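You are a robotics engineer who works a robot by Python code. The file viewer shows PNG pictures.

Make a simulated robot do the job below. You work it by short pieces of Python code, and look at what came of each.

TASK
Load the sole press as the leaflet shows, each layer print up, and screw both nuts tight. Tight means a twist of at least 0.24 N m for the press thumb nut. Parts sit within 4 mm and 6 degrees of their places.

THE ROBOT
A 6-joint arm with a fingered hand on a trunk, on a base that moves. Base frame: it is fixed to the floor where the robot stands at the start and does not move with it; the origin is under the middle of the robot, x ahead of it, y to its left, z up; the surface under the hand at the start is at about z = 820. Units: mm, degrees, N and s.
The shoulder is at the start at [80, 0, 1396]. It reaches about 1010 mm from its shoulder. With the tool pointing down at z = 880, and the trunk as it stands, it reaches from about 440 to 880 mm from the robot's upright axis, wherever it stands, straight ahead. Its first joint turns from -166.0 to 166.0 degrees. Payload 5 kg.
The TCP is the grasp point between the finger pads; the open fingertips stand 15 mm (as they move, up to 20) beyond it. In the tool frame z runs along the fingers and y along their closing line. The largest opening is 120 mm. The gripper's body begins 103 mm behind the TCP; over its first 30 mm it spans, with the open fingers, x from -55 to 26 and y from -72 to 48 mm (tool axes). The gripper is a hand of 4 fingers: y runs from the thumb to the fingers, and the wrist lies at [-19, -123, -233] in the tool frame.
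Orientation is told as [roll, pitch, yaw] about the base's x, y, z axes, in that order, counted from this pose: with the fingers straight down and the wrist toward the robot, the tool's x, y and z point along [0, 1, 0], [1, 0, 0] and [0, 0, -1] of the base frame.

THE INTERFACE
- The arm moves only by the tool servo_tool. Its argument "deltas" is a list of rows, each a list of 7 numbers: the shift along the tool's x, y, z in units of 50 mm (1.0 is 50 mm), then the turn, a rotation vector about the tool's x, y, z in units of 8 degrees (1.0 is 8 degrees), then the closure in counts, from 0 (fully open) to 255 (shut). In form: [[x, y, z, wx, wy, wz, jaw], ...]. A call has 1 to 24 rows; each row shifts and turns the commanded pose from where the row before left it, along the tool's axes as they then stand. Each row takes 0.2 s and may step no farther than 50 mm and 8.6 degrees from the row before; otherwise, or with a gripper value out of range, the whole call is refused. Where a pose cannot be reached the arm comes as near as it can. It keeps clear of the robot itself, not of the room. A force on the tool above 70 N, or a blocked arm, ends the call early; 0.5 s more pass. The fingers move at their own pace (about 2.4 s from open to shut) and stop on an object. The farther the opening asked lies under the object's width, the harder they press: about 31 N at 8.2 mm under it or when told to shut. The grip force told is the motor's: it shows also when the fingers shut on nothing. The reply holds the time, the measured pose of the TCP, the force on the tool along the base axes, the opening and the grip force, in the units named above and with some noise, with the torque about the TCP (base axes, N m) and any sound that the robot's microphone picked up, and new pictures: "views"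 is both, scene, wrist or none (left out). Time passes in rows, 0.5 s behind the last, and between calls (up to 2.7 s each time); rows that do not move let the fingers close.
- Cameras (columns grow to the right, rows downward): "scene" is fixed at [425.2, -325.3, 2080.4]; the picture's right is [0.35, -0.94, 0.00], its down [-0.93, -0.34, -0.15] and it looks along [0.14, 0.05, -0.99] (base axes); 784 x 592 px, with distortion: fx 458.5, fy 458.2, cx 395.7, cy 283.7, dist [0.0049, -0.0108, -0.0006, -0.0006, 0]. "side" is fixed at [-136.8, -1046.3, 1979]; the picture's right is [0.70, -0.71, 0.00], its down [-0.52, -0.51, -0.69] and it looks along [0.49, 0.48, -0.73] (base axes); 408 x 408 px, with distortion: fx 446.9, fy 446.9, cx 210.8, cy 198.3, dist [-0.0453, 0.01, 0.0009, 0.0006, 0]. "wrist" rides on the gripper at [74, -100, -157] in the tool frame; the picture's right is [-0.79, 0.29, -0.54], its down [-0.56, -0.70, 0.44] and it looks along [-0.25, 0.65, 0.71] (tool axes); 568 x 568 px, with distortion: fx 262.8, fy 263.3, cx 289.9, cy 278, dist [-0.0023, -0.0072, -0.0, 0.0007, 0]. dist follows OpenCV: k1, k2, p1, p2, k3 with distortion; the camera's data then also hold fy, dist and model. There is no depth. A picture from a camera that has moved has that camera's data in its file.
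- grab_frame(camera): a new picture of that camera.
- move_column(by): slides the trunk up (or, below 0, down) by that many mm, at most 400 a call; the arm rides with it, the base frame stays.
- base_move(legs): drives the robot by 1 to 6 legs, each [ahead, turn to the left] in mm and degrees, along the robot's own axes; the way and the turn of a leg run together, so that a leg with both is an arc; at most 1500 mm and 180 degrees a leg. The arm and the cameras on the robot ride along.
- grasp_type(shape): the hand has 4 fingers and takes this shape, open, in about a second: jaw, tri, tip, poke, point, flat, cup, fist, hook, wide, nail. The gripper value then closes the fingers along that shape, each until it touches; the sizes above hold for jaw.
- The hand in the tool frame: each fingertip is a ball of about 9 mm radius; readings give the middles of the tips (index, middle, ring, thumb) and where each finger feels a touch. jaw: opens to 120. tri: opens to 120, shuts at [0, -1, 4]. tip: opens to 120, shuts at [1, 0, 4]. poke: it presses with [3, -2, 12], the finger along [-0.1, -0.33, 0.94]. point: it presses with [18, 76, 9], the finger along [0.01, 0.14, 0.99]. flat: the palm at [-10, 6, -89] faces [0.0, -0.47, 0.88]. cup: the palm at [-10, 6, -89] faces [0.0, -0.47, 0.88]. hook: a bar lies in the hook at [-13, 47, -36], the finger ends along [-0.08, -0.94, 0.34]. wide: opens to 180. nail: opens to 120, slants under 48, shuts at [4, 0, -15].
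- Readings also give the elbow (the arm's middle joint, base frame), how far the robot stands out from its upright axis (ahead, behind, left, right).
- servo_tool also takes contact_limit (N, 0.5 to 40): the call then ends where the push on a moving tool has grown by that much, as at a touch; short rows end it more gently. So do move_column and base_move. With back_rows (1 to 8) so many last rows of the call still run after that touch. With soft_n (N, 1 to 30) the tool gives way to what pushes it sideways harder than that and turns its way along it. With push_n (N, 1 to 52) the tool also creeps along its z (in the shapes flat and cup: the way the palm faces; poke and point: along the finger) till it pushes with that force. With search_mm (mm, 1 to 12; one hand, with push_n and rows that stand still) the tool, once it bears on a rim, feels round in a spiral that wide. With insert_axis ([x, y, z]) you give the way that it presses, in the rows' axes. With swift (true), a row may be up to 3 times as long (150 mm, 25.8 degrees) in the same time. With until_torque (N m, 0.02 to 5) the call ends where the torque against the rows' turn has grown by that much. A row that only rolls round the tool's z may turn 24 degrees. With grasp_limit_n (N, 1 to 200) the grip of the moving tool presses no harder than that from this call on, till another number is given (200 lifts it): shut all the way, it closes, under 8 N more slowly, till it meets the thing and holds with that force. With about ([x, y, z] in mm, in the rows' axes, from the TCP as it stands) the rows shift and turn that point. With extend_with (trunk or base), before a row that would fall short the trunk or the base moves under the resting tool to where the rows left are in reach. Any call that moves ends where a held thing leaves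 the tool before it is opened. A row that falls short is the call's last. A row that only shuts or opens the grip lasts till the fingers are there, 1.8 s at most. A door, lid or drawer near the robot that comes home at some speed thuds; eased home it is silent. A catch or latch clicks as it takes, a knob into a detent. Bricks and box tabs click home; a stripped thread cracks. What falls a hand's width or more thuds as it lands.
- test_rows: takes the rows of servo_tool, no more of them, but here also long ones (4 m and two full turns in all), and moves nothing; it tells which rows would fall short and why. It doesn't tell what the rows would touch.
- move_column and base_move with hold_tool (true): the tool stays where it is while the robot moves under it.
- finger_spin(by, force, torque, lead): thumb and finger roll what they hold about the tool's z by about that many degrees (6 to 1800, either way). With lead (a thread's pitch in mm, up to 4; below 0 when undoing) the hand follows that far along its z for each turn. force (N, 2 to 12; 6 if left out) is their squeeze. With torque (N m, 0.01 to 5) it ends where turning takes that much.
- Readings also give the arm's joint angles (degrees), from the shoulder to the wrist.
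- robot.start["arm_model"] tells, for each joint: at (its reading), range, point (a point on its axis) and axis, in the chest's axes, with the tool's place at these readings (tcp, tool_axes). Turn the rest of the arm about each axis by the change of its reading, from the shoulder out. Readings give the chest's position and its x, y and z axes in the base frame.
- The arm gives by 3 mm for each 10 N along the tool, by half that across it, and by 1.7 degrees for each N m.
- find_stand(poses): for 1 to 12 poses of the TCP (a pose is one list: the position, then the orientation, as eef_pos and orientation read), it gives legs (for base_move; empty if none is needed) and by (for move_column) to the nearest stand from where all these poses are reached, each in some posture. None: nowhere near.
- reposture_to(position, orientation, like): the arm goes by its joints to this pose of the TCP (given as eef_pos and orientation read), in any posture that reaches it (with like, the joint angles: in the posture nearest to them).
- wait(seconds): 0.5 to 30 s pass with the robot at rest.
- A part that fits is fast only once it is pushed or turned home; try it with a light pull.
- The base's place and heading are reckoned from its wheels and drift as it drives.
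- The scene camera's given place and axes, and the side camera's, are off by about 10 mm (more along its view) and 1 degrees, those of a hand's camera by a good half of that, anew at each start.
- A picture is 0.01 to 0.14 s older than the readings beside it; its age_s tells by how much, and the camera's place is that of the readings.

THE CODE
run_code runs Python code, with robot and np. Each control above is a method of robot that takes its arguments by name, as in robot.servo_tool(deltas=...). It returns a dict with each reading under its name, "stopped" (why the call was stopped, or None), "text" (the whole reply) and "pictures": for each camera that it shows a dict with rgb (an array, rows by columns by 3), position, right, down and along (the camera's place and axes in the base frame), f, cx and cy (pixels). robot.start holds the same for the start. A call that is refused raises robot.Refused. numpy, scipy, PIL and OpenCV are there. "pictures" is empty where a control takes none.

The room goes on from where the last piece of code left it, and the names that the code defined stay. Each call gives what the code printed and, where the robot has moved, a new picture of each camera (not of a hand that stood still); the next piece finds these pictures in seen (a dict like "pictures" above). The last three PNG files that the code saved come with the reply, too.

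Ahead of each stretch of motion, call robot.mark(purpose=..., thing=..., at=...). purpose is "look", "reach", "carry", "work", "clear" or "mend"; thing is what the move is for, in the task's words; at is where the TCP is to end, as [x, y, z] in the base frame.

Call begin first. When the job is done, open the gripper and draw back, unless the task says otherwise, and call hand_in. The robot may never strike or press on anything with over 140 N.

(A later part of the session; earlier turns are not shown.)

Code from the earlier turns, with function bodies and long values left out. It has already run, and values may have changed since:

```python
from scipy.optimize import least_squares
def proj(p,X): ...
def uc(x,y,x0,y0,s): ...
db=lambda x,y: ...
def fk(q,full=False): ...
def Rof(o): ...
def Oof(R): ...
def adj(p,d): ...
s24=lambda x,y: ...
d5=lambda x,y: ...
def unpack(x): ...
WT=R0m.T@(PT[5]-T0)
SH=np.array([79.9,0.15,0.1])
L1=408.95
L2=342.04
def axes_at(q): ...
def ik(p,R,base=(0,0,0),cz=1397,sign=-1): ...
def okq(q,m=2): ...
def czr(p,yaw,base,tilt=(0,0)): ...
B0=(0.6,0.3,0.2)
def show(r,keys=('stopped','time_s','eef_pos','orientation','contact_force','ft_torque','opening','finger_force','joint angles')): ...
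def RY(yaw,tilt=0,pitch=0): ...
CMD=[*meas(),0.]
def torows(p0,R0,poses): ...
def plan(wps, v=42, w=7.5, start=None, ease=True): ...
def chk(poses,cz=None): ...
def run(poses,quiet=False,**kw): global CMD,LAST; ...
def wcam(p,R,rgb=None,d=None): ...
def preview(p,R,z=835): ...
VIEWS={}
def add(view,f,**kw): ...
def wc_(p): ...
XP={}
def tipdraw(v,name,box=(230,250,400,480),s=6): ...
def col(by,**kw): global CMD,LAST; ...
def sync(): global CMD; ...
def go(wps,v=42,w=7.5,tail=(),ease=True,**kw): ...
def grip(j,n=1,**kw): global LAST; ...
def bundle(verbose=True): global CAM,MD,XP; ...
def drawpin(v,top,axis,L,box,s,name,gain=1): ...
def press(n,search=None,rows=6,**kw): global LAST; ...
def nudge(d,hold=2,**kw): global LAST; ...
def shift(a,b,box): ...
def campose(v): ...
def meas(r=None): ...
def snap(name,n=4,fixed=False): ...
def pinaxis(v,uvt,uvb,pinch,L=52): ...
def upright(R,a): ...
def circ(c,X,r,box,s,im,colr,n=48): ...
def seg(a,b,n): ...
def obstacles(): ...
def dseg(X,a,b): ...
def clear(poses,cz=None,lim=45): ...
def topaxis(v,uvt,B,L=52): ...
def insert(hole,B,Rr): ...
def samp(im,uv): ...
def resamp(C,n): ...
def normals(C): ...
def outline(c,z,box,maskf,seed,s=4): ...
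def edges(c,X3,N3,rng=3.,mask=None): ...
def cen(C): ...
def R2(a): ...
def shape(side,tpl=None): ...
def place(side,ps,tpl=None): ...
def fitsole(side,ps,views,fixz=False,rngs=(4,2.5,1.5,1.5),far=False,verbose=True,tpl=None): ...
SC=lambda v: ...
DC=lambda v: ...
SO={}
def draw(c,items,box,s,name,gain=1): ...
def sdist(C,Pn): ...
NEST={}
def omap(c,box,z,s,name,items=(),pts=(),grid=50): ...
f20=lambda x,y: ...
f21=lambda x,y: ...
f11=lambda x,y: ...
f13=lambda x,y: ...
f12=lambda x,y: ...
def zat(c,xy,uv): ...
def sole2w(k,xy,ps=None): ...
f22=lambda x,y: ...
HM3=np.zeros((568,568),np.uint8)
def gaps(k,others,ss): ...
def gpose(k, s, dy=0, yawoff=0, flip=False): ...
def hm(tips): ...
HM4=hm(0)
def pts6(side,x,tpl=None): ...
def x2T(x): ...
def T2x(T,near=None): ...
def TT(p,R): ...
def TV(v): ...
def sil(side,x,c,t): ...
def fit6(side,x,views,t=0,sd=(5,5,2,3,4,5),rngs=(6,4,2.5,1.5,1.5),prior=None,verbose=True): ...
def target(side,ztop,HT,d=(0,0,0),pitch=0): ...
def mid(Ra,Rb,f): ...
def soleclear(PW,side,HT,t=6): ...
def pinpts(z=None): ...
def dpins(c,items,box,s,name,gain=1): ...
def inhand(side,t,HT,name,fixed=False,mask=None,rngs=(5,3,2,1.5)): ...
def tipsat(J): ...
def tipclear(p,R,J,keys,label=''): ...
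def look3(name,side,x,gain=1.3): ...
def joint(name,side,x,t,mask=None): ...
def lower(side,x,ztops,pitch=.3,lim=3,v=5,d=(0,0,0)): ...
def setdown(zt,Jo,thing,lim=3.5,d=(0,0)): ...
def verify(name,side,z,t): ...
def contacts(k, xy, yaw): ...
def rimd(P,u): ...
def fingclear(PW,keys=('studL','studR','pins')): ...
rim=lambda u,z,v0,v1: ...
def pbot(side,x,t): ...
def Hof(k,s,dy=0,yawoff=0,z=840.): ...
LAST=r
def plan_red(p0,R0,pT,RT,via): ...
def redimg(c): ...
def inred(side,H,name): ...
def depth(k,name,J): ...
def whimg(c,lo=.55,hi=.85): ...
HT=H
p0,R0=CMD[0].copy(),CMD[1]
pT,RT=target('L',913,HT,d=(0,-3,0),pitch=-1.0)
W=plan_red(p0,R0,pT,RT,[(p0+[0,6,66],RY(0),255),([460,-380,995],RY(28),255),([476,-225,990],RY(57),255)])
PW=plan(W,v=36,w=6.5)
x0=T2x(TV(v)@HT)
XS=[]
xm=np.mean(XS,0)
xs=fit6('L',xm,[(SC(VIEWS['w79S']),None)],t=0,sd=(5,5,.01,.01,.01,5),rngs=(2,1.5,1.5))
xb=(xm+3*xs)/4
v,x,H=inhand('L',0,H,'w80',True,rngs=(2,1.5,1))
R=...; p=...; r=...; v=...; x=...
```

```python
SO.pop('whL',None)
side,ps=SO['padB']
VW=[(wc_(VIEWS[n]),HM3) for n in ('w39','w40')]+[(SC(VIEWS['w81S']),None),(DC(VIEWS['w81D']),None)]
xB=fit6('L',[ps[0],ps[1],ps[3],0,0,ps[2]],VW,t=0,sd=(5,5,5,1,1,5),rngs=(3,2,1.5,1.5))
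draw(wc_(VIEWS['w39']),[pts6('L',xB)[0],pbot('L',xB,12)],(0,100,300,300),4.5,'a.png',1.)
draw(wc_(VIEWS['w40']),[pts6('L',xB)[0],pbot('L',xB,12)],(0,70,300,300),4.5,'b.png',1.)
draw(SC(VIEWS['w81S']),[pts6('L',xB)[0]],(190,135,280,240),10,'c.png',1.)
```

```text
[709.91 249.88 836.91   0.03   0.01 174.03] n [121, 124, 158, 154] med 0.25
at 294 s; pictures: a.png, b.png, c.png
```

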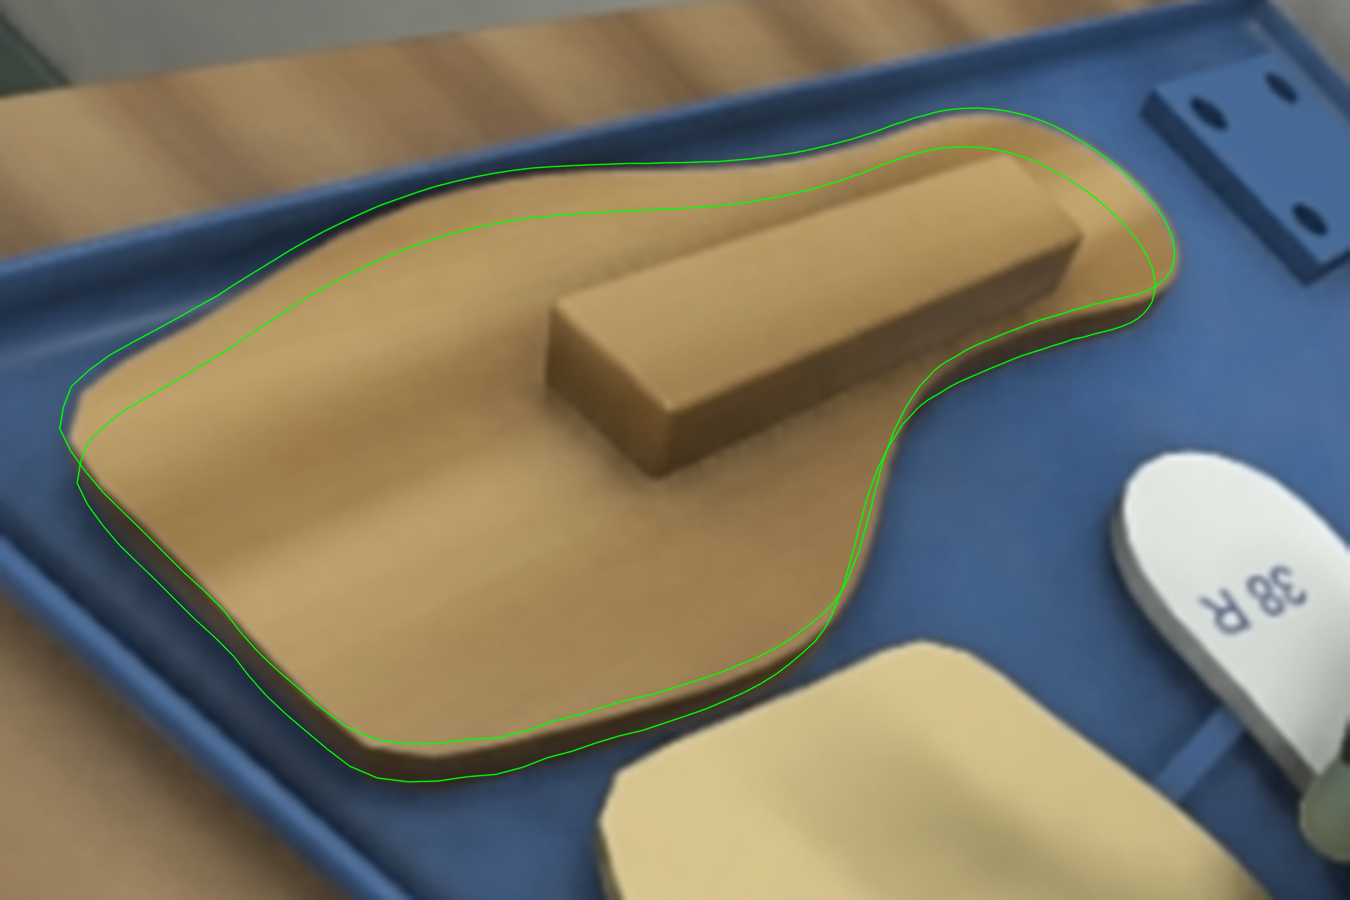

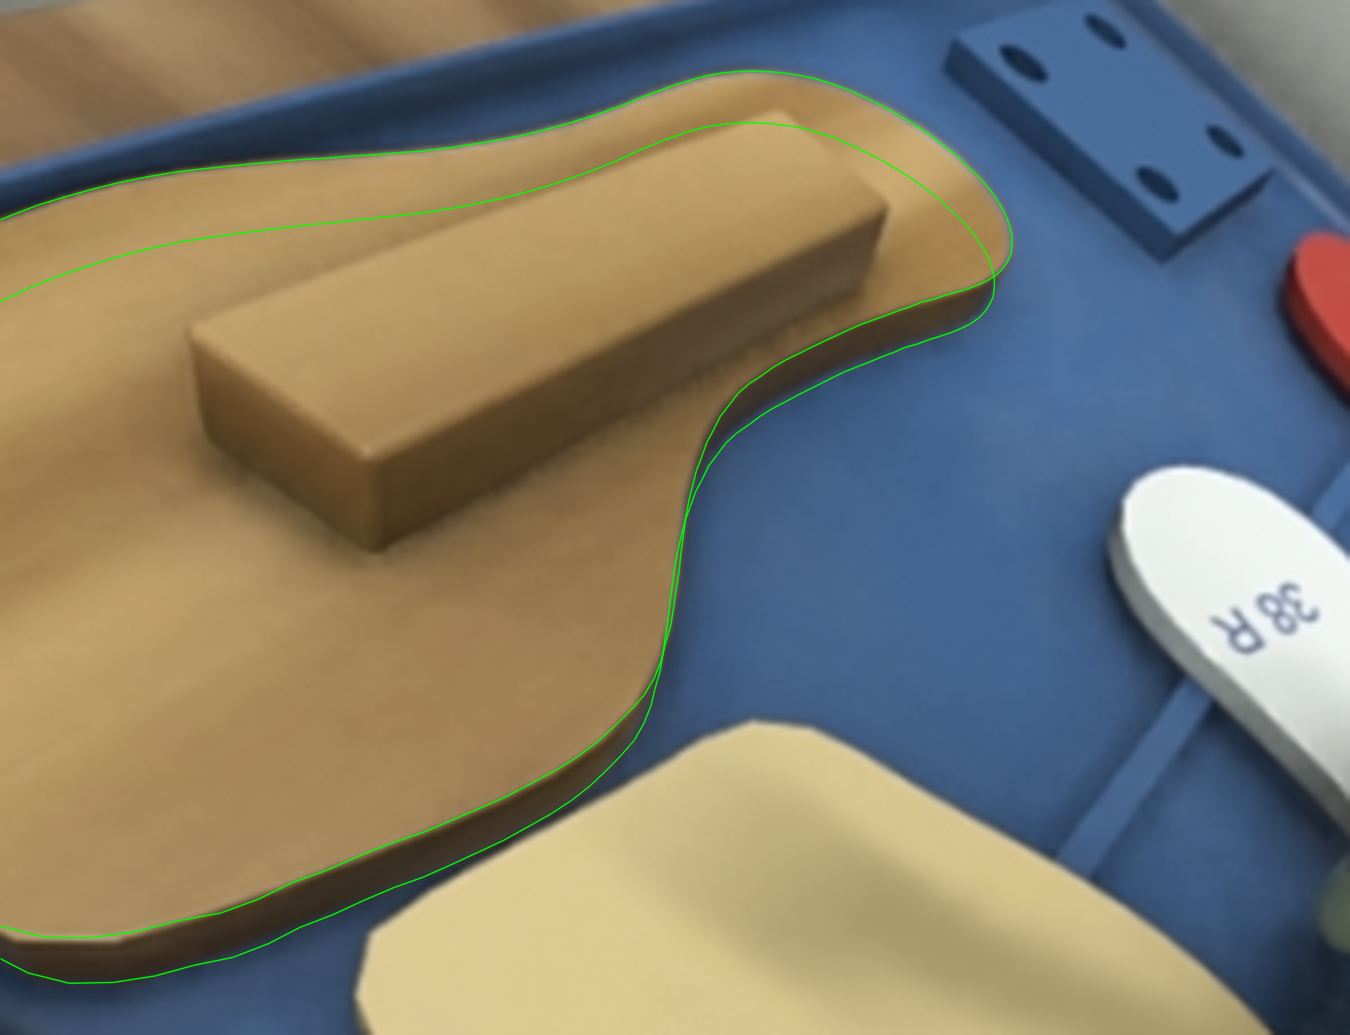

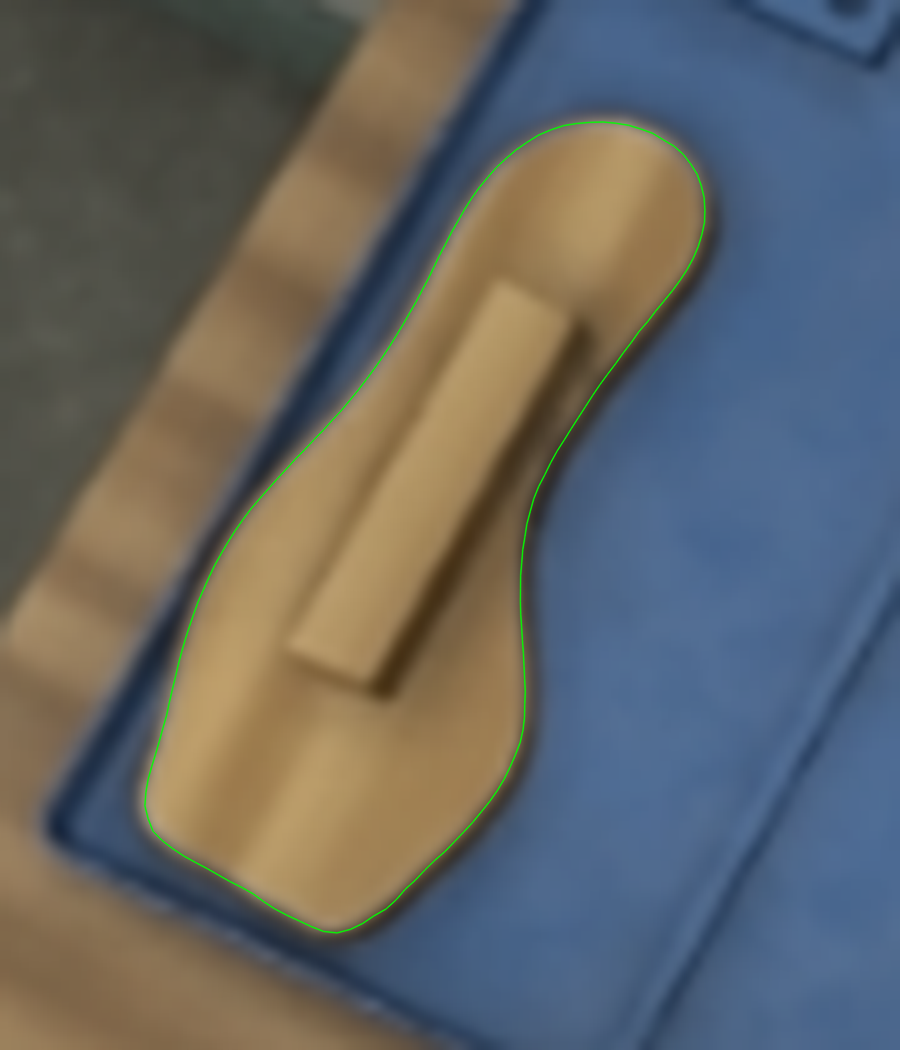

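```python
c=wc_(VIEWS['w40']); xB1=fit6('L',xB,[(c,HM3)],t=0,sd=(5,5,.3,.3,.3,5),rngs=(2,1.5,1.5)); T=x2T(xB1)
obs=[((1,0,1),(190,331)),((1,1,1),(372,459)),((0,1,1),(888,207)),((0,0,1),(783,110)),((1,0,0),(207,438)),((1,1,0),(376,551)),((0,1,0),(860,287))]
def f(b): return np.concatenate([proj(c,T[:3,:3]@[b[i],b[2+j],b[4]*k]+T[:3,3])-uc(*px,0,70,4.5) for (i,j,k),px in obs])
s=least_squares(f,[-70,50,-13,13,20]); print(s.x,np.abs(s.fun).max()); HB=s.x
side,ps=SO['padG']
xG=fit6('R',[ps[0],ps[1],836.5,0,0,ps[2]],[(SC(VIEWS['w81S']),None),(DC(VIEWS['w81D']),None)],t=0,sd=(5,5,.5,.3,.3,5),rngs=(3,2,1.5,1.5))
def hbox(side,x):
    T=x2T(x); sg=1 if side=='L' else -1; P=lambda i,j,k:T[:3,:3]@[HB[i],sg*HB[2+j],HB[4]*k]+T[:3,3]
    return [np.array([P(0,0,k),P(1,0,k),P(1,1,k),P(0,1,k)]) for k in (1,0)]
draw(SC(VIEWS['w81S']),[pts6('R',xG)[0],hbox('R',xG)[0]],(510,305,640,480),6,'c.png',1.)
print(L1,L2,SH,WT)
def gpad(side,x,s,flip,z=16.5):
    T=x2T(x); sg=1 if side=='L' else -1; p=T[:3,:3]@[s,sg*(HB[2]+HB[3])/2,z]+T[:3,3]; return p,(x[5]-90+(180 if flip else 0)+180)%360-180
p,yaw=gpad('L',xB,-3,False); print('padB',p,yaw,czr(p,yaw,B0))
for s_ in (-3,-15):
  p,yaw=gpad('R',xG,s_,False); print('padG',p,yaw)
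  for tl in (0,5,8,10,12,15):
    for pt in (0,4,8,12):
        o=[]
        for sg in (1,-1):
          for sg2 in (1,-1):
            R=RY(yaw,sg*tl,sg2*pt); 
            for cz in range(1100,1400,10):
                q=ik(p,R,B0,cz)
                if q is not None and abs(q[5])<112: o.append((round(q[3]),cz,round(q[5]),sg*tl,sg2*pt))
        if o: print(max(o),end=' ')
    print()
```

```text
[709.32 249.96 836.94   0.02   0.06 174.08] n [124] med 0.18
[-74.1   45.69  -7.75  16.79  18.12] 1.9058647661514954
[ 557.85 -740.95  836.13   -0.02   -0.03   -8.39] n [158, 107] med 0.13
408.95 342.04 [79.9   0.15  0.1 ] [ -19.44 -122.97 -232.95]
padB [712.42 245.08 853.41] 84.03319998594822 (1100, 1440)
padG [ 554.21 -744.97  852.63] -98.39424131348181

(25, 1100, -67, 5, -8) (34, 1100, -68, 5, -12) 
(23, 1100, -66, 8, -4) (33, 1100, -69, 8, -8) (39, 1110, -68, 8, -12) 
(29, 1110, -67, 10, -4) (37, 1100, -69, 10, -8) (42, 1110, -68, 10, -12) 
(23, 1110, -66, 12, 0) (34, 1100, -69, 12, -4) (40, 1110, -68, 12, -8) (45, 1100, -69, 12, -12) 
(32, 1110, -68, 15, 0) (39, 1110, -69, 15, -4) (44, 1120, -67, 15, -8) (48, 1110, -67, 15, -12) 
padG [ 542.34 -743.22  852.62] -98.39424131348181
(30, 1100, -69, 0, -12) 
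(23, 1110, -68, 5, -4) (34, 1100, -71, 5, -8) (40, 1100, -71, 5, -12) 
(19, 1100, -67, 8, 0) (32, 1110, -70, 8, -4) (39, 1110, -70, 8, -8) (44, 1110, -70, 8, -12) 
(27, 1110, -69, 10, 0) (36, 1120, -70, 10, -4) (42, 1110, -71, 10, -8) (47, 1100, -71, 10, -12) 
(32, 1120, -69, 12, 0) (40, 1100, -72, 12, -4) (45, 1110, -71, 12, -8) (49, 1110, -70, 12, -12) 
(38, 1120, -70, 15, 0) (44, 1110, -71, 15, -4) (49, 1100, -71, 15, -8) (52, 1110, -69, 15, -12)
at 294 s; pictures: c.png
```

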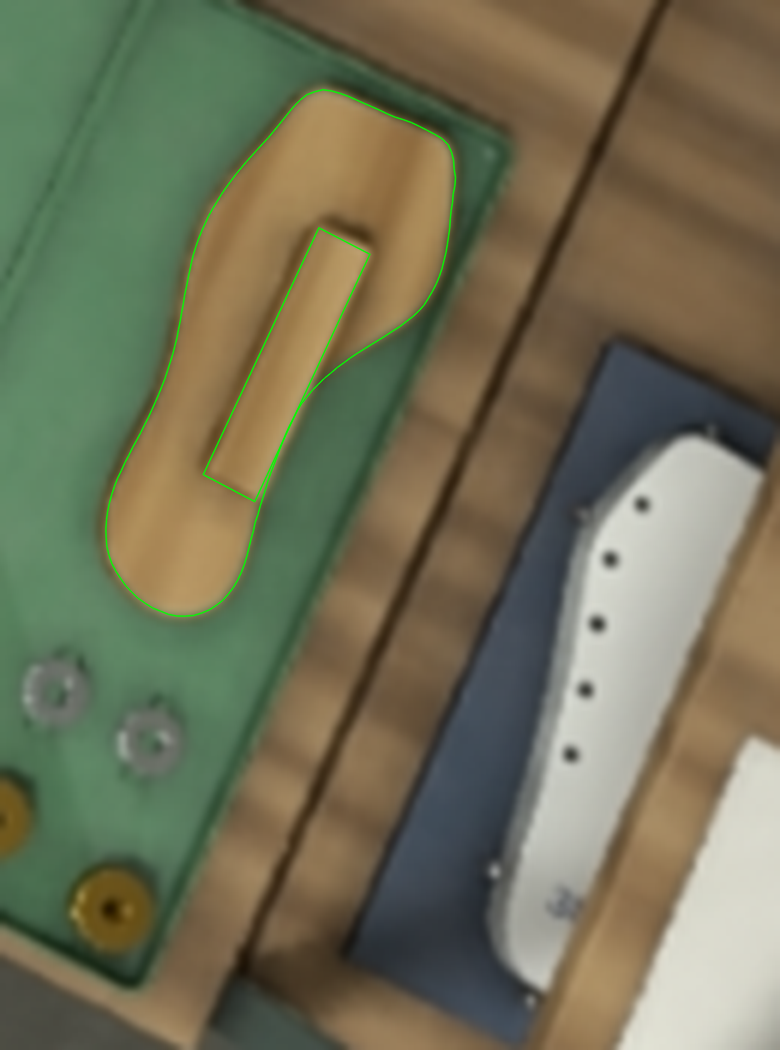

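```python
sync(); p0,R0=CMD[0].copy(),CMD[1]; cz=LAST['chest position'][2]
xB[2]=836.6; pg,yaw=gpad('L',xB,-4,False,17.3); print(pg,yaw)
for c_ in (1340,1370,1400,1420,1440): print(c_,np.round(ik(pg,RY(yaw),B0,c_)))
dz=150; J=150
W=[(p0+[-1,-2,66],R0,112),(p0+[40,-4,100],RY(76),J),([610,-80,1000],RY(76),J),(np.r_[pg[:2]+[-15,-70],pg[2]+dz+4],RY(yaw-2),J),(pg+[0,0,dz],RY(yaw),J)]
PW=plan(W); chk(PW); clear(PW); fingclear(PW); print([round(ik(p,R,B0,cz)[5]) for p,R,j in PW])
```

```text
[713.42 244.98 853.9 ] 84.03319998594822
1340 [-10.  44.   0.  55.  35. -87. -71.]
1370 [-10.  44.   0.  50.  36. -83. -74.]
1400 [-10.  44.   0.  44.  36. -79. -78.]
1420 [-10.  45.   0.  39.  37. -75. -80.]
1440 [-10.  47.   0.  31.  38. -71. -84.]
16 rows; q min [ -10.   16.    0.   41.   34. -110. -115.] max [ 38.  45.   0.  79.  38. -77. -78.]
clearance {}
finger clearance {(1, 'studL'): (27, 0)}
[-103, -109, -110, -109, -107, -105, -102, -100, -98, -95, -93, -90, -87, -83, -79, -77]
at 294 s; pictures: none, as the robot has not moved
```

```python
dz=165; W[-2]=(np.r_[pg[:2]+[-15,-70],pg[2]+dz+2],RY(yaw-2),J); W[-1]=(pg+[0,0,dz],RY(yaw),J)
r=go(W[:1],v=40,ease=False,quiet=True)
robot.mark(purpose='reach',thing='left wooden pad',at=[float(a) for a in pg])
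r=go(W[1:]); p,_=meas()
v=snap('w82a',6,True)
for sd_ in 'LR':
    x=fit6(sd_,[*NEST[sd_][:2],876.6,0,0,NEST[sd_][2]],[(SC(VIEWS['w82aS']),None),(DC(VIEWS['w82aD']),None)],t=0,sd=(5,5,2,.01,.01,5),rngs=(2,1.5)); print('white off',sd_,x[[0,1,5]]-NEST[sd_])
r=col(886-p[2])
v=snap('w82',6,False); c=wc_(v)
x=fit6('L',xB,[(c,HM3)],t=0,sd=(5,5,3,.5,.5,5),rngs=(4,3,2,1.5))
draw(c,[pts6('L',x)[0]]+hbox('L',x),(60,140,480,560),2.6,'a.png',1.)
print('in hand',T2x(np.linalg.inv(TV(v))@x2T(x)),v['eef'],gpad('L',x,-4,False,17.3))
```

```text
stopped=None | time_s=297.6 | eef_pos=[716.7, 243.6, 1020.0] | orientation=[0.3, 0.2, 83.6] | contact_force=[0.9, -0.2, 0.2] | ft_torque=[0.03, 0.0, -0.01] | opening=48.7 | finger_force=0.1 | joint angles=[-10.6, 45.1, 0.0, 43.5, 35.8, -79.1, -76.9] | cz 1560.3
  err [ 3.46 -0.49  1.04] [-0.17  0.23 -0.36]
[ 521.93 -178.19  876.63    0.     -0.     -7.82] n [160, 160] med 0.16
white off L [ 0.22 -0.46  0.28]
[ 501.78 -294.27  876.45    0.     -0.     -9.11] n [160, 158] med 0.2
white off R [-1.92  0.18  0.07]
stopped=None | time_s=299.9 | eef_pos=[716.1, 243.5, 885.8] | orientation=[0.2, 0.1, 83.6] | contact_force=[0.7, -0.4, -0.2] | ft_torque=[0.04, -0.03, 0.01] | opening=48.7 | finger_force=0.0 | joint angles=[-10.5, 45.0, 0.0, 43.3, 35.9, -78.8, -77.2] | cz 1427.9
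  err [3.44 0.38 1.15]
[711.49 250.87 836.54  -0.56   0.06 173.97] n [95] med 0.14
in hand [  5.77   4.93  49.58 179.39  -0.26  -0.24] [716.86 245.36 886.11] (array([714.96, 245.78, 853.8 ]), np.float64(83.969319480183))
at 300 s; pictures: scene, wrist, side, a.png
```

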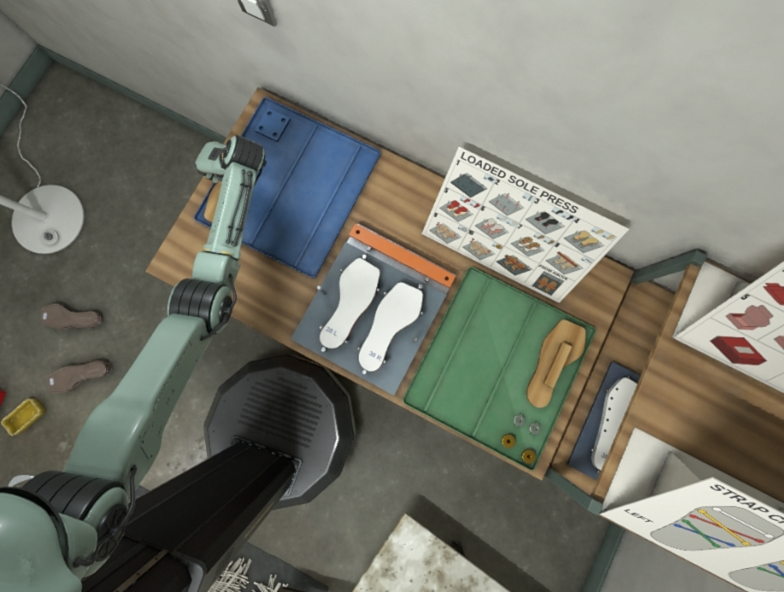

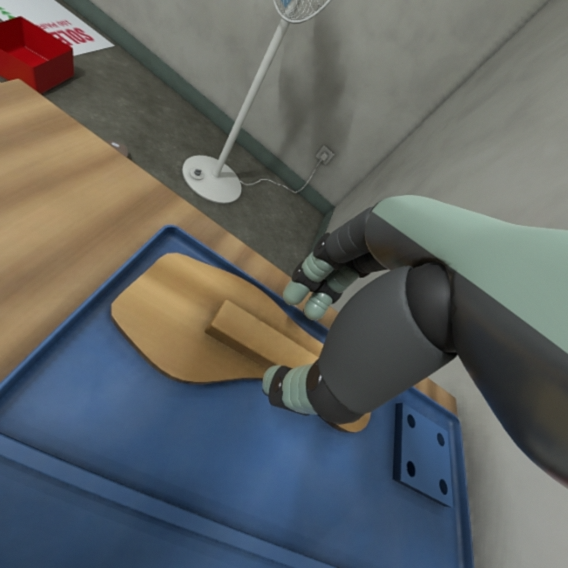

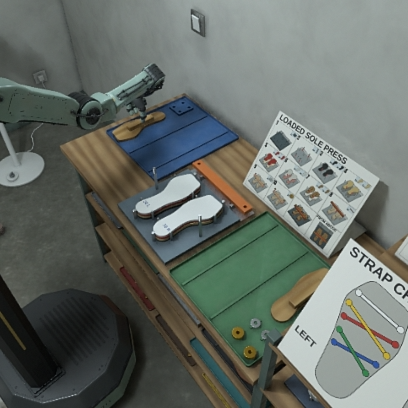

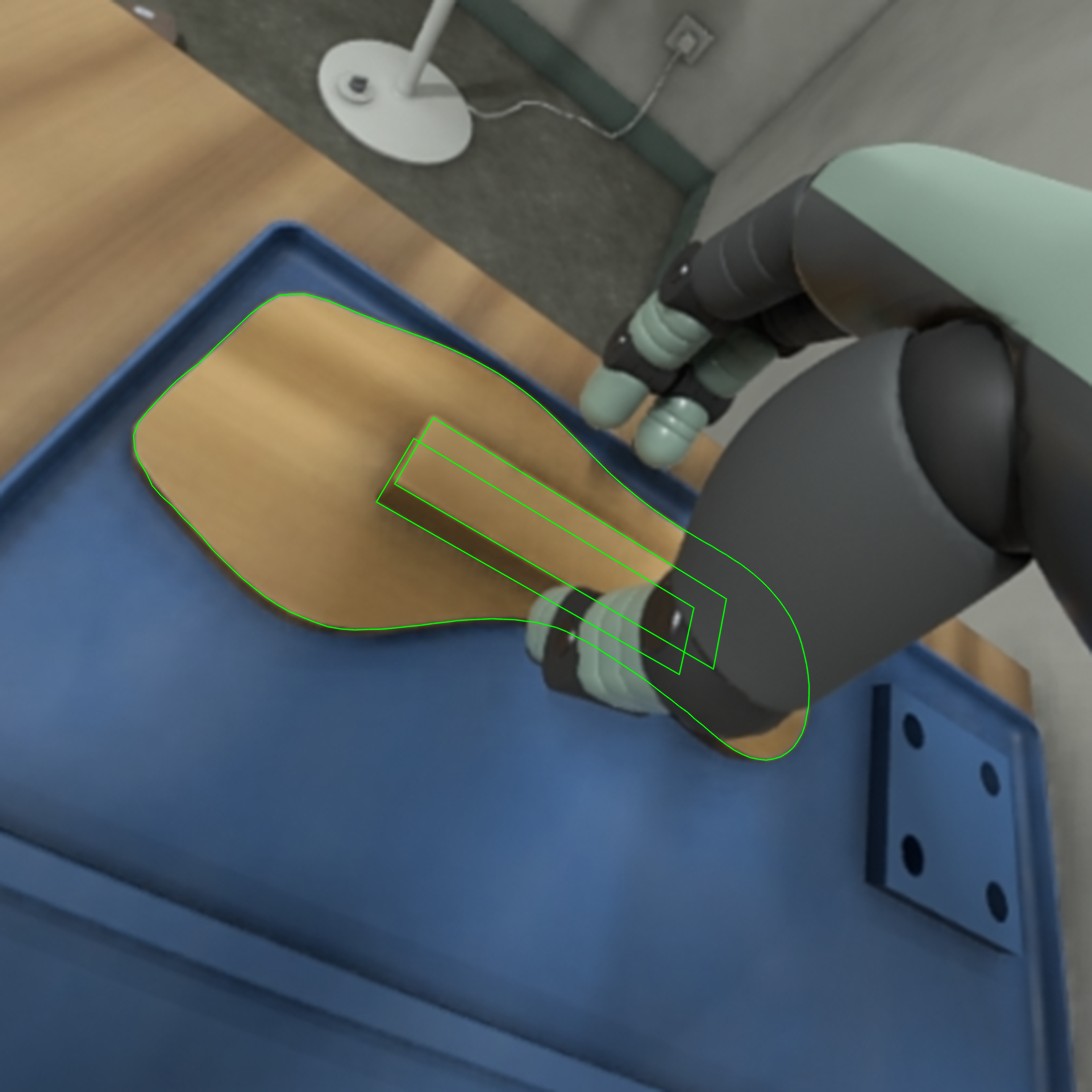

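```python
r=col(-32.3); print(r.get('touch'))
v=snap('w83',6,False); x=fit6('L',x,[(wc_(v),HM3)],t=0,sd=(5,5,3,.5,.5,5),rngs=(4,3,2,1.5)); HT=np.linalg.inv(TV(v))@x2T(x); print(T2x(HT))
if 14.5<HT[2,3]<19.5:
    r=grip(255,2,grasp_limit_n=24)
    robot.mark(purpose='carry',thing='left wooden pad',at=[516.,-172.,906.])
    r=col(1500-LAST['chest position'][2]); print(r.get('touch'),r['fingertips'])
    v,x,H=inhand('L',0,HT,'w84',rngs=(5,3,2,1.5))
    draw(wc_(v),[pts6('L',x)[0]]+hbox('L',x),(40,160,440,520),2.8,'a.png',1.)
    HT=H; sync(); p0,R0=CMD[0].copy(),CMD[1]
    pT,RT=target('L',918,HT,pitch=0); print(pT,Oof(RT),p0)
    W=[(p0+[-25,-30,55],RY(62),255),([625,60,1005],RY(0),255),([555,-95,1008],RY(-55),255),(np.r_[pT[:2]+[3,4],995],RY(-90),255),(np.r_[pT[:2],965],RT,255),(pT,RT,255)]
    PW=plan(W,v=38,w=7.5); chk(PW); clear(PW); soleclear(PW,'L',HT,12); fingclear([(p,R,200) for p,R,j in PW])
```

```text
stopped=None | time_s=300.9 | eef_pos=[715.2, 243.7, 854.1] | orientation=[0.2, 0.1, 83.6] | contact_force=[-0.5, -0.1, 0.5] | ft_torque=[-0.01, -0.02, 0.02] | opening=48.7 | finger_force=0.1 | joint angles=[-10.5, 45.1, 0.0, 43.4, 35.9, -78.9, -77.1] | cz 1394.2
  err [ 3.02 -1.6   2.78]
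None
[710.89 248.81 837.52  -0.53   0.16 173.91] n [90] med 0.18
[  6.06   4.83  17.93 179.35  -0.32  -0.24]
stopped=None | time_s=303.0 | eef_pos=[715.4, 243.7, 853.6] | orientation=[0.4, 0.0, 83.6] | contact_force=[0.0, -0.9, -0.6] | ft_torque=[0.04, 0.05, -0.03] | opening=18.6 | finger_force=23.4 | joint angles=[-10.5, 45.1, 0.0, 43.3, 36.0, -78.8, -77.1] | cz 1394.3
  tips [[11.7, 16.7, 5.4], [-12.4, 17.7, 4.4], [-33.5, -9.1, -72.7], [-0.5, -22.1, 2.8]] {'touch': [[12.0, 11.3, 5.5], [-12.0, 10.5, 3.7], None, [0.6, -15.3, 2.5]]}
stopped=None | time_s=304.8 | eef_pos=[717.5, 243.6, 959.4] | orientation=[0.4, 0.1, 83.6] | contact_force=[0.1, -1.0, -1.7] | ft_torque=[0.0, -0.01, 0.0] | opening=18.6 | finger_force=23.5 | joint angles=[-10.5, 45.1, 0.0, 43.2, 35.9, -78.8, -77.2] | cz 1500.1
  err [ 3.99 -1.   -0.53]
[[12.1, 11.0, 5.0], [-12.5, 11.5, 4.4], None, [-0.6, -15.4, 3.6]] [[11.7, 16.7, 5.4], [-12.3, 17.5, 4.0], [-32.8, -5.7, -78.1], [-0.8, -22.8, 2.5]]
[712.97 246.19 942.33   1.79  -0.58 176.37] n [86] med 0.17
  off nest [191.26 423.91 184.46] in hand [   4.6     1.72   15.51 -178.3     0.37   -2.74]
[ 517.68 -174.73  933.48] [  -0.29   -1.72 -100.84] [717.41 243.98 957.83]
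27 rows; q min [ -10.    5.    0.   52.  -41. -109.  -71.] max [  7.  41.   0. 116.  35. -81.  83.]
clearance {}
sole clearance {'studL': (35, 14), 'pins': (22, 26)}
finger clearance {}
at 305 s; pictures: scene, wrist, side, a.png
```

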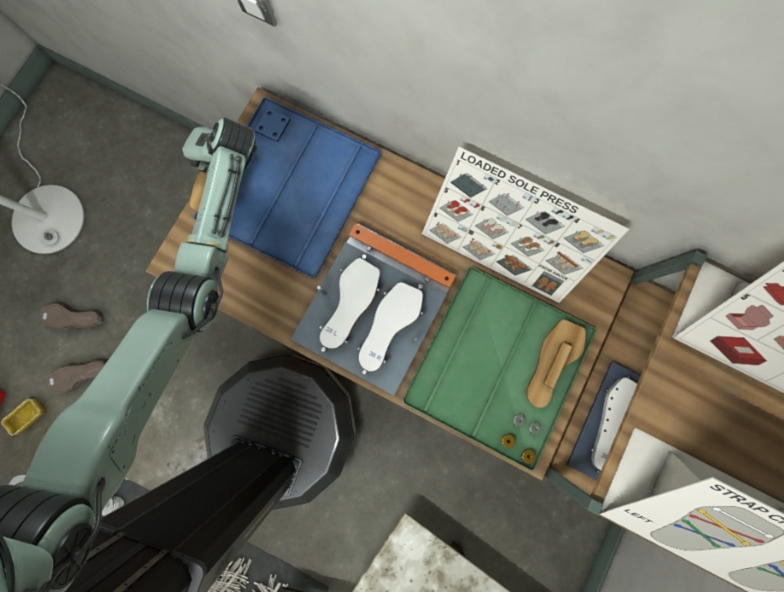

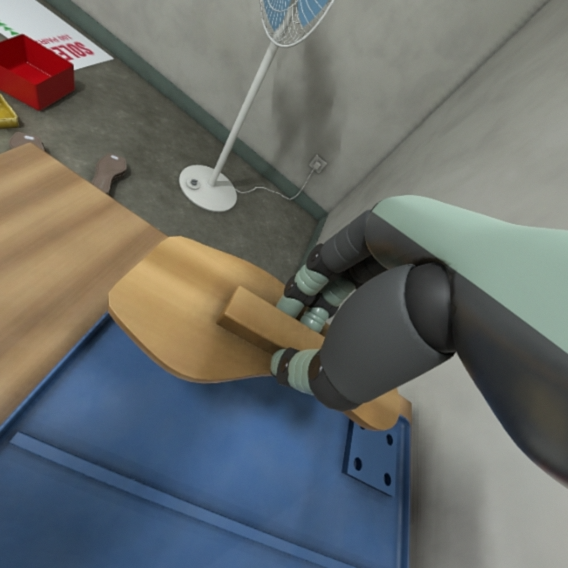

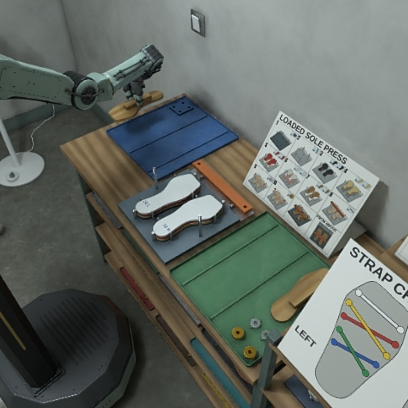

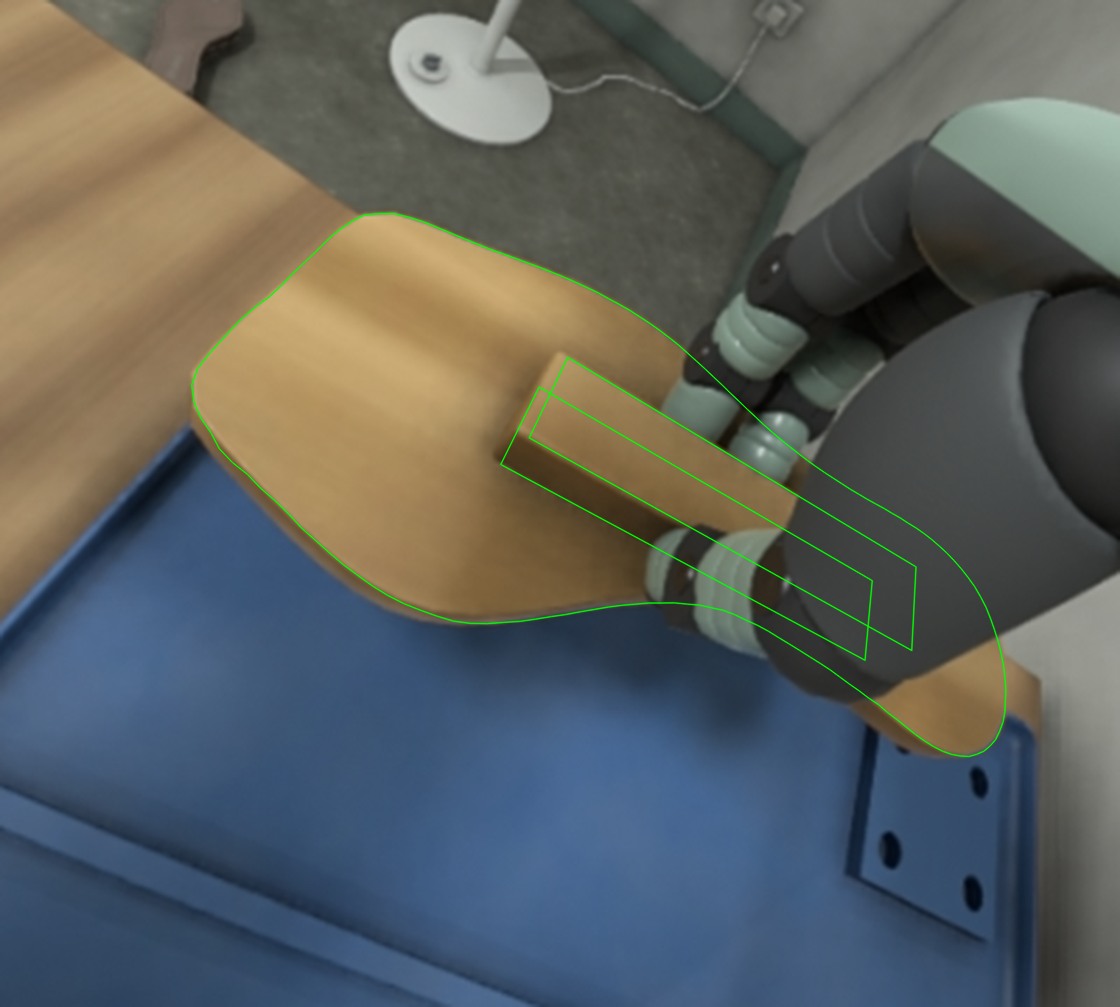

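```python
x=fit6('L',T2x(TV(v)@x2T([6,2.5,17.8,180,0,-2.5])),[(wc_(v),HM4)],t=0,sd=(5,5,.5,.5,2,5),rngs=(2.5,2,1.5,1)); HT=np.linalg.inv(TV(v))@x2T(x); print(T2x(HT))
pT,RT=target('L',917,HT,pitch=0); print(pT,Oof(RT))
W=[(p0+[-25,-30,35],RY(62),255),([625,60,1005],RY(0),255),([555,-95,1008],RY(-55),255),(np.r_[pT[:2]+[3,4],992],RY(-88),255),(np.r_[pT[:2],960],RT,255),(pT,RT,255)]
PW=plan(W,v=44,w=8.45); chk(PW); soleclear(PW,'L',HT,12)
r=run(PW); print(r.get('touch'))
v=snap('w85',6,True); x0=T2x(TV(v)@HT); print('from old hold',x0[[0,1,5]]-NEST['L'],x0[2:5]); XS=[]
for t,im,rg in ((12,wc_(v),(3,2,1.5)),(0,wc_(v),(2,1.5,1))):
    xa=fit6('L',x0,[(im,HM4)],t=t,rngs=rg); XS.append(xa); print(t,xa[[0,1,5]]-NEST['L'],T2x(np.linalg.inv(TV(v))@x2T(xa)))
xm=np.mean(XS,0); xs=fit6('L',xm,[(SC(VIEWS['w85S']),None)],t=0,sd=(5,5,.01,.01,.01,5),rngs=(2,1.5,1.5)); print('scene',xs[[0,1,5]]-NEST['L'])
dpins(wc_(v),[pts6('L',xm)[0],pbot('L',xm,12)]+hbox('L',xm),(40,160,440,520),2.8,'a.png',1.)
dpins(SC(VIEWS['w85S']),[pts6('L',xs)[0]],(295,240,445,390),6,'b.png',1.)
```

```text
[712.96 246.19 942.3    1.74  -0.56 176.37] n [84] med 0.16
[   4.61    1.72   15.54 -178.35    0.36   -2.75]
[ 517.67 -174.74  932.5 ] [  -0.28   -1.67 -100.84]
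24 rows; q min [ -10.    5.    0.   52.  -41. -108.  -71.] max [  7.  41.   0. 116.  35. -80.  84.]
sole clearance {'studL': (33, 19), 'pins': (21, 23)}
stopped=None | time_s=310.1 | eef_pos=[518.7, -174.7, 932.3] | orientation=[-0.4, -1.7, -100.6] | contact_force=[0.4, -0.8, -1.9] | ft_torque=[0.02, -0.01, -0.02] | opening=17.9 | finger_force=24.4 | joint angles=[5.7, 10.1, 0.0, 95.7, -40.3, -105.6, 83.4] | cz 1501.0
  err [ 0.49 -1.12  0.97] [-0.11  0.32  0.15]
[[9.7, 10.2, 5.3], [-11.2, 10.5, 3.9], None, [-0.2, -15.1, 2.5]]
from old hold [ 0.41 -1.14  0.15] [917.95  -0.15   0.3 ]
[ 523.18 -180.33  915.46   -0.67    1.26  -10.25] n [84] med 0.21
12 [ 1.47 -2.6  -2.16] [   5.95    2.88   18.05 -178.84   -0.67   -0.47]
[ 524.43 -177.77  913.03   -6.69    1.51  -11.83] n [81] med 0.17
0 [ 2.71 -0.04 -3.73] [  6.72   0.06  20.38 175.15  -0.97   1.09]
[ 523.9  -180.56  914.25   -3.68    1.38  -10.15] n [134] med 0.2
scene [ 2.19 -2.83 -2.06]
at 310 s; pictures: scene, wrist, side, a.png, b.png
```

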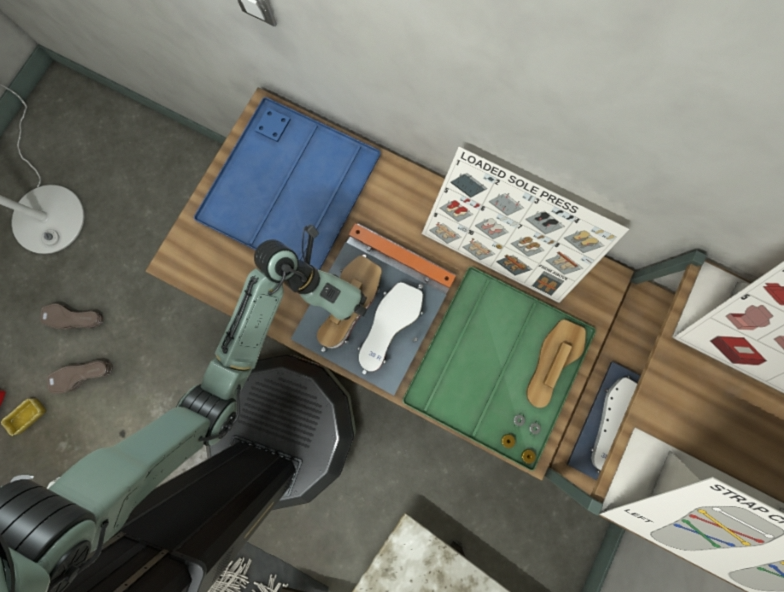

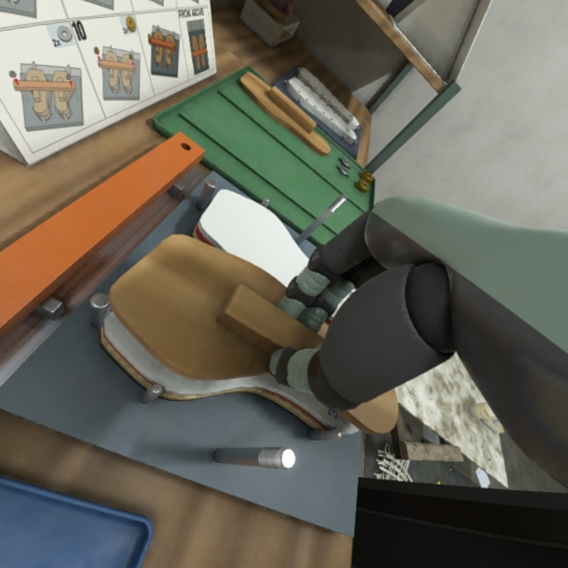

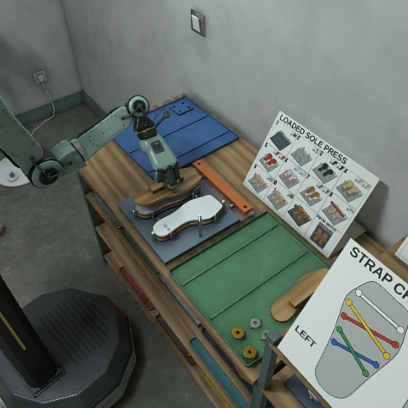

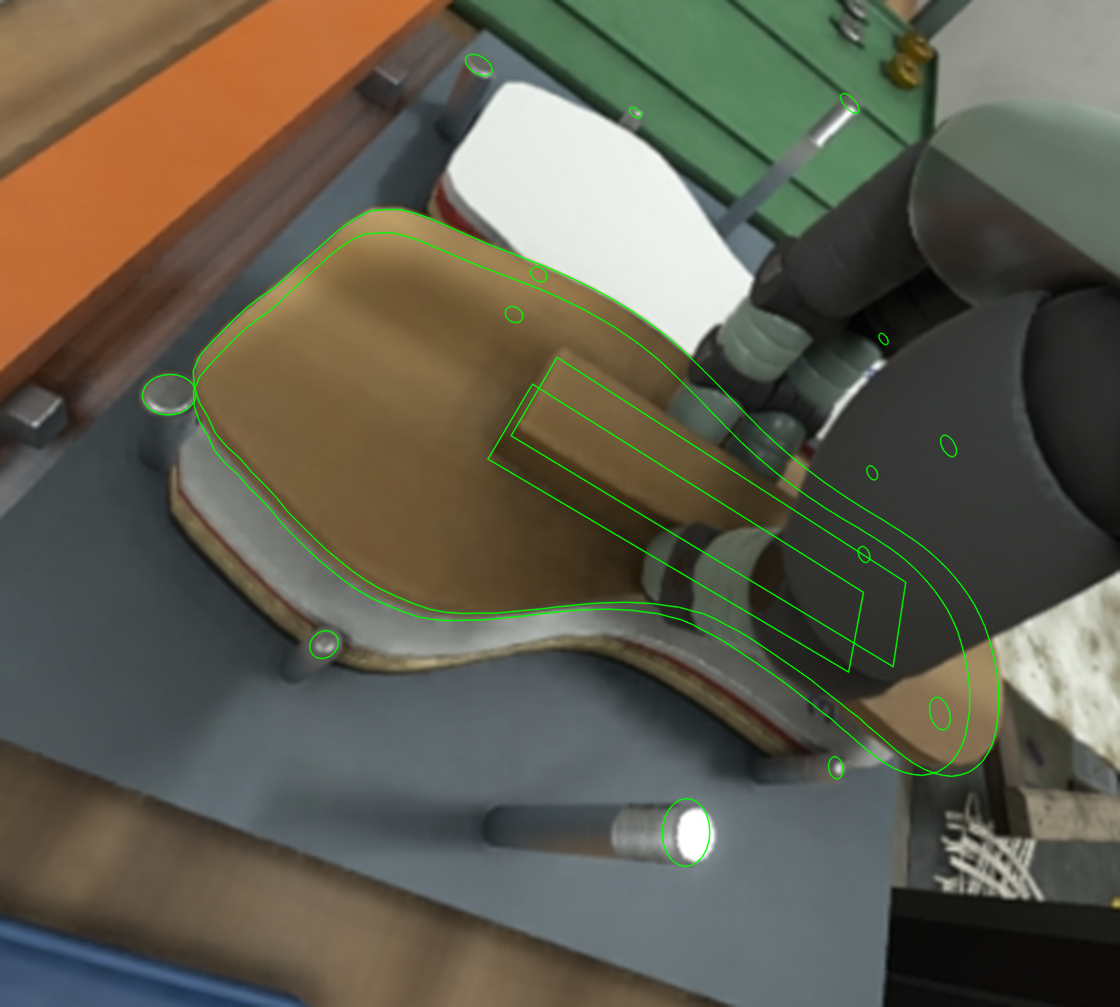

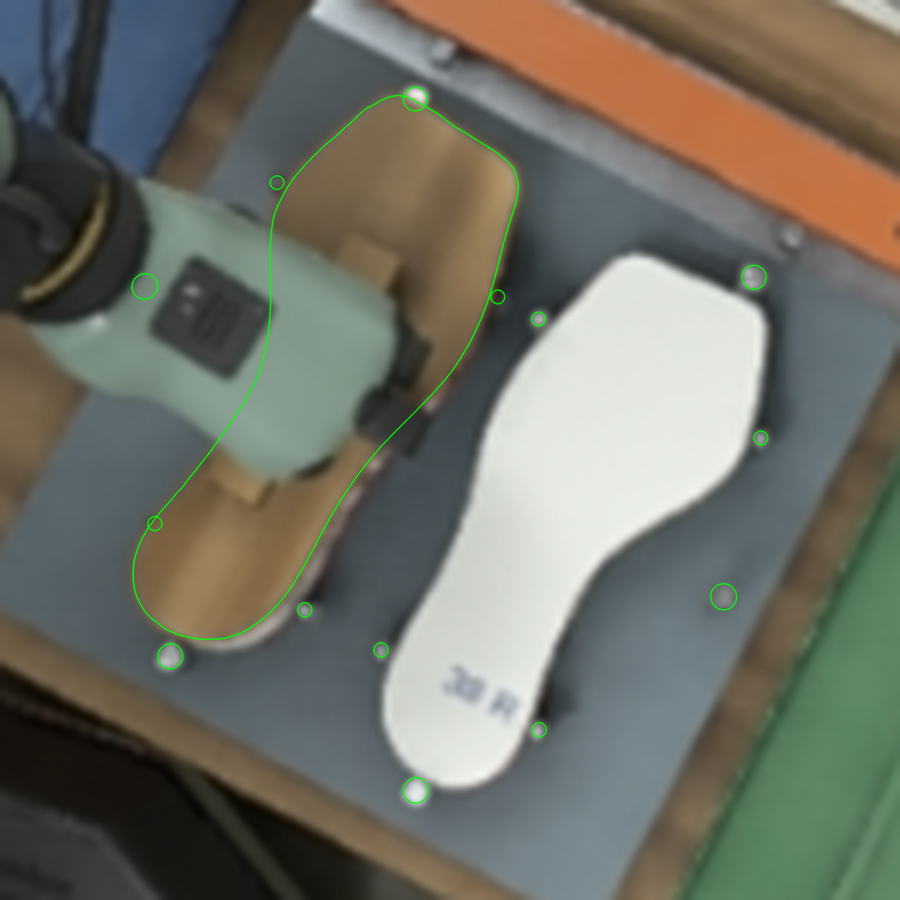

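```python
xj=joint('w85','L',XS[0],12); H=np.linalg.inv(TV(v))@x2T(XS[0])
r=lower('L',xj,[906,897,888.0],pitch=0,lim=3.5,v=4.5); print(r.get('touch'))
v,x,H=inhand('L',12,H,'w86',True,rngs=(2,1.5,1.5)); xj=joint('w86','L',x,12)
dpins(wc_(v),[pts6('L',x)[0],pbot('L',x,12)]+hbox('L',x),(40,160,440,520),2.8,'a.png',1.1)
dpins(SC(VIEWS['w86S']),[pts6('L',xj)[0]],(295,240,445,390),6,'b.png',1.)
```

```text
off nest: joint [ 1.49 -2.69 -2.08] scene [ 2.13 -2.84 -2.06] z,roll,pitch [915.56  -0.37   1.22]
stopped=None | time_s=312.0 | eef_pos=[515.5, -174.8, 906.5] | orientation=[0.7, -1.0, -98.8] | contact_force=[-1.0, -0.5, 0.0] | ft_torque=[0.06, 0.03, -0.03] | opening=18.6 | finger_force=23.8 | joint angles=[5.9, 7.9, 0.0, 94.2, -38.8, -100.7, 85.1] | cz 1501.0
  err [0.42 0.59 0.56] [ 0.48 -0.06  0.01]
[[11.0, 11.1, 4.5], [-10.7, 11.0, 4.1], None, [0.3, -14.8, 3.3]]
[ 521.81 -176.54  889.06   -0.17   -0.1    -6.9 ] n [79] med 0.15
  off nest [0.09 1.19 1.2 ] in hand [   5.92    2.6    17.41 -179.18   -0.5    -1.74]
off nest: joint [0.28 0.89 1.16] scene [0.33 0.07 0.9 ] z,roll,pitch [888.78  -0.36   0.16]
at 312 s; pictures: scene, wrist, side, a.png, b.png
```

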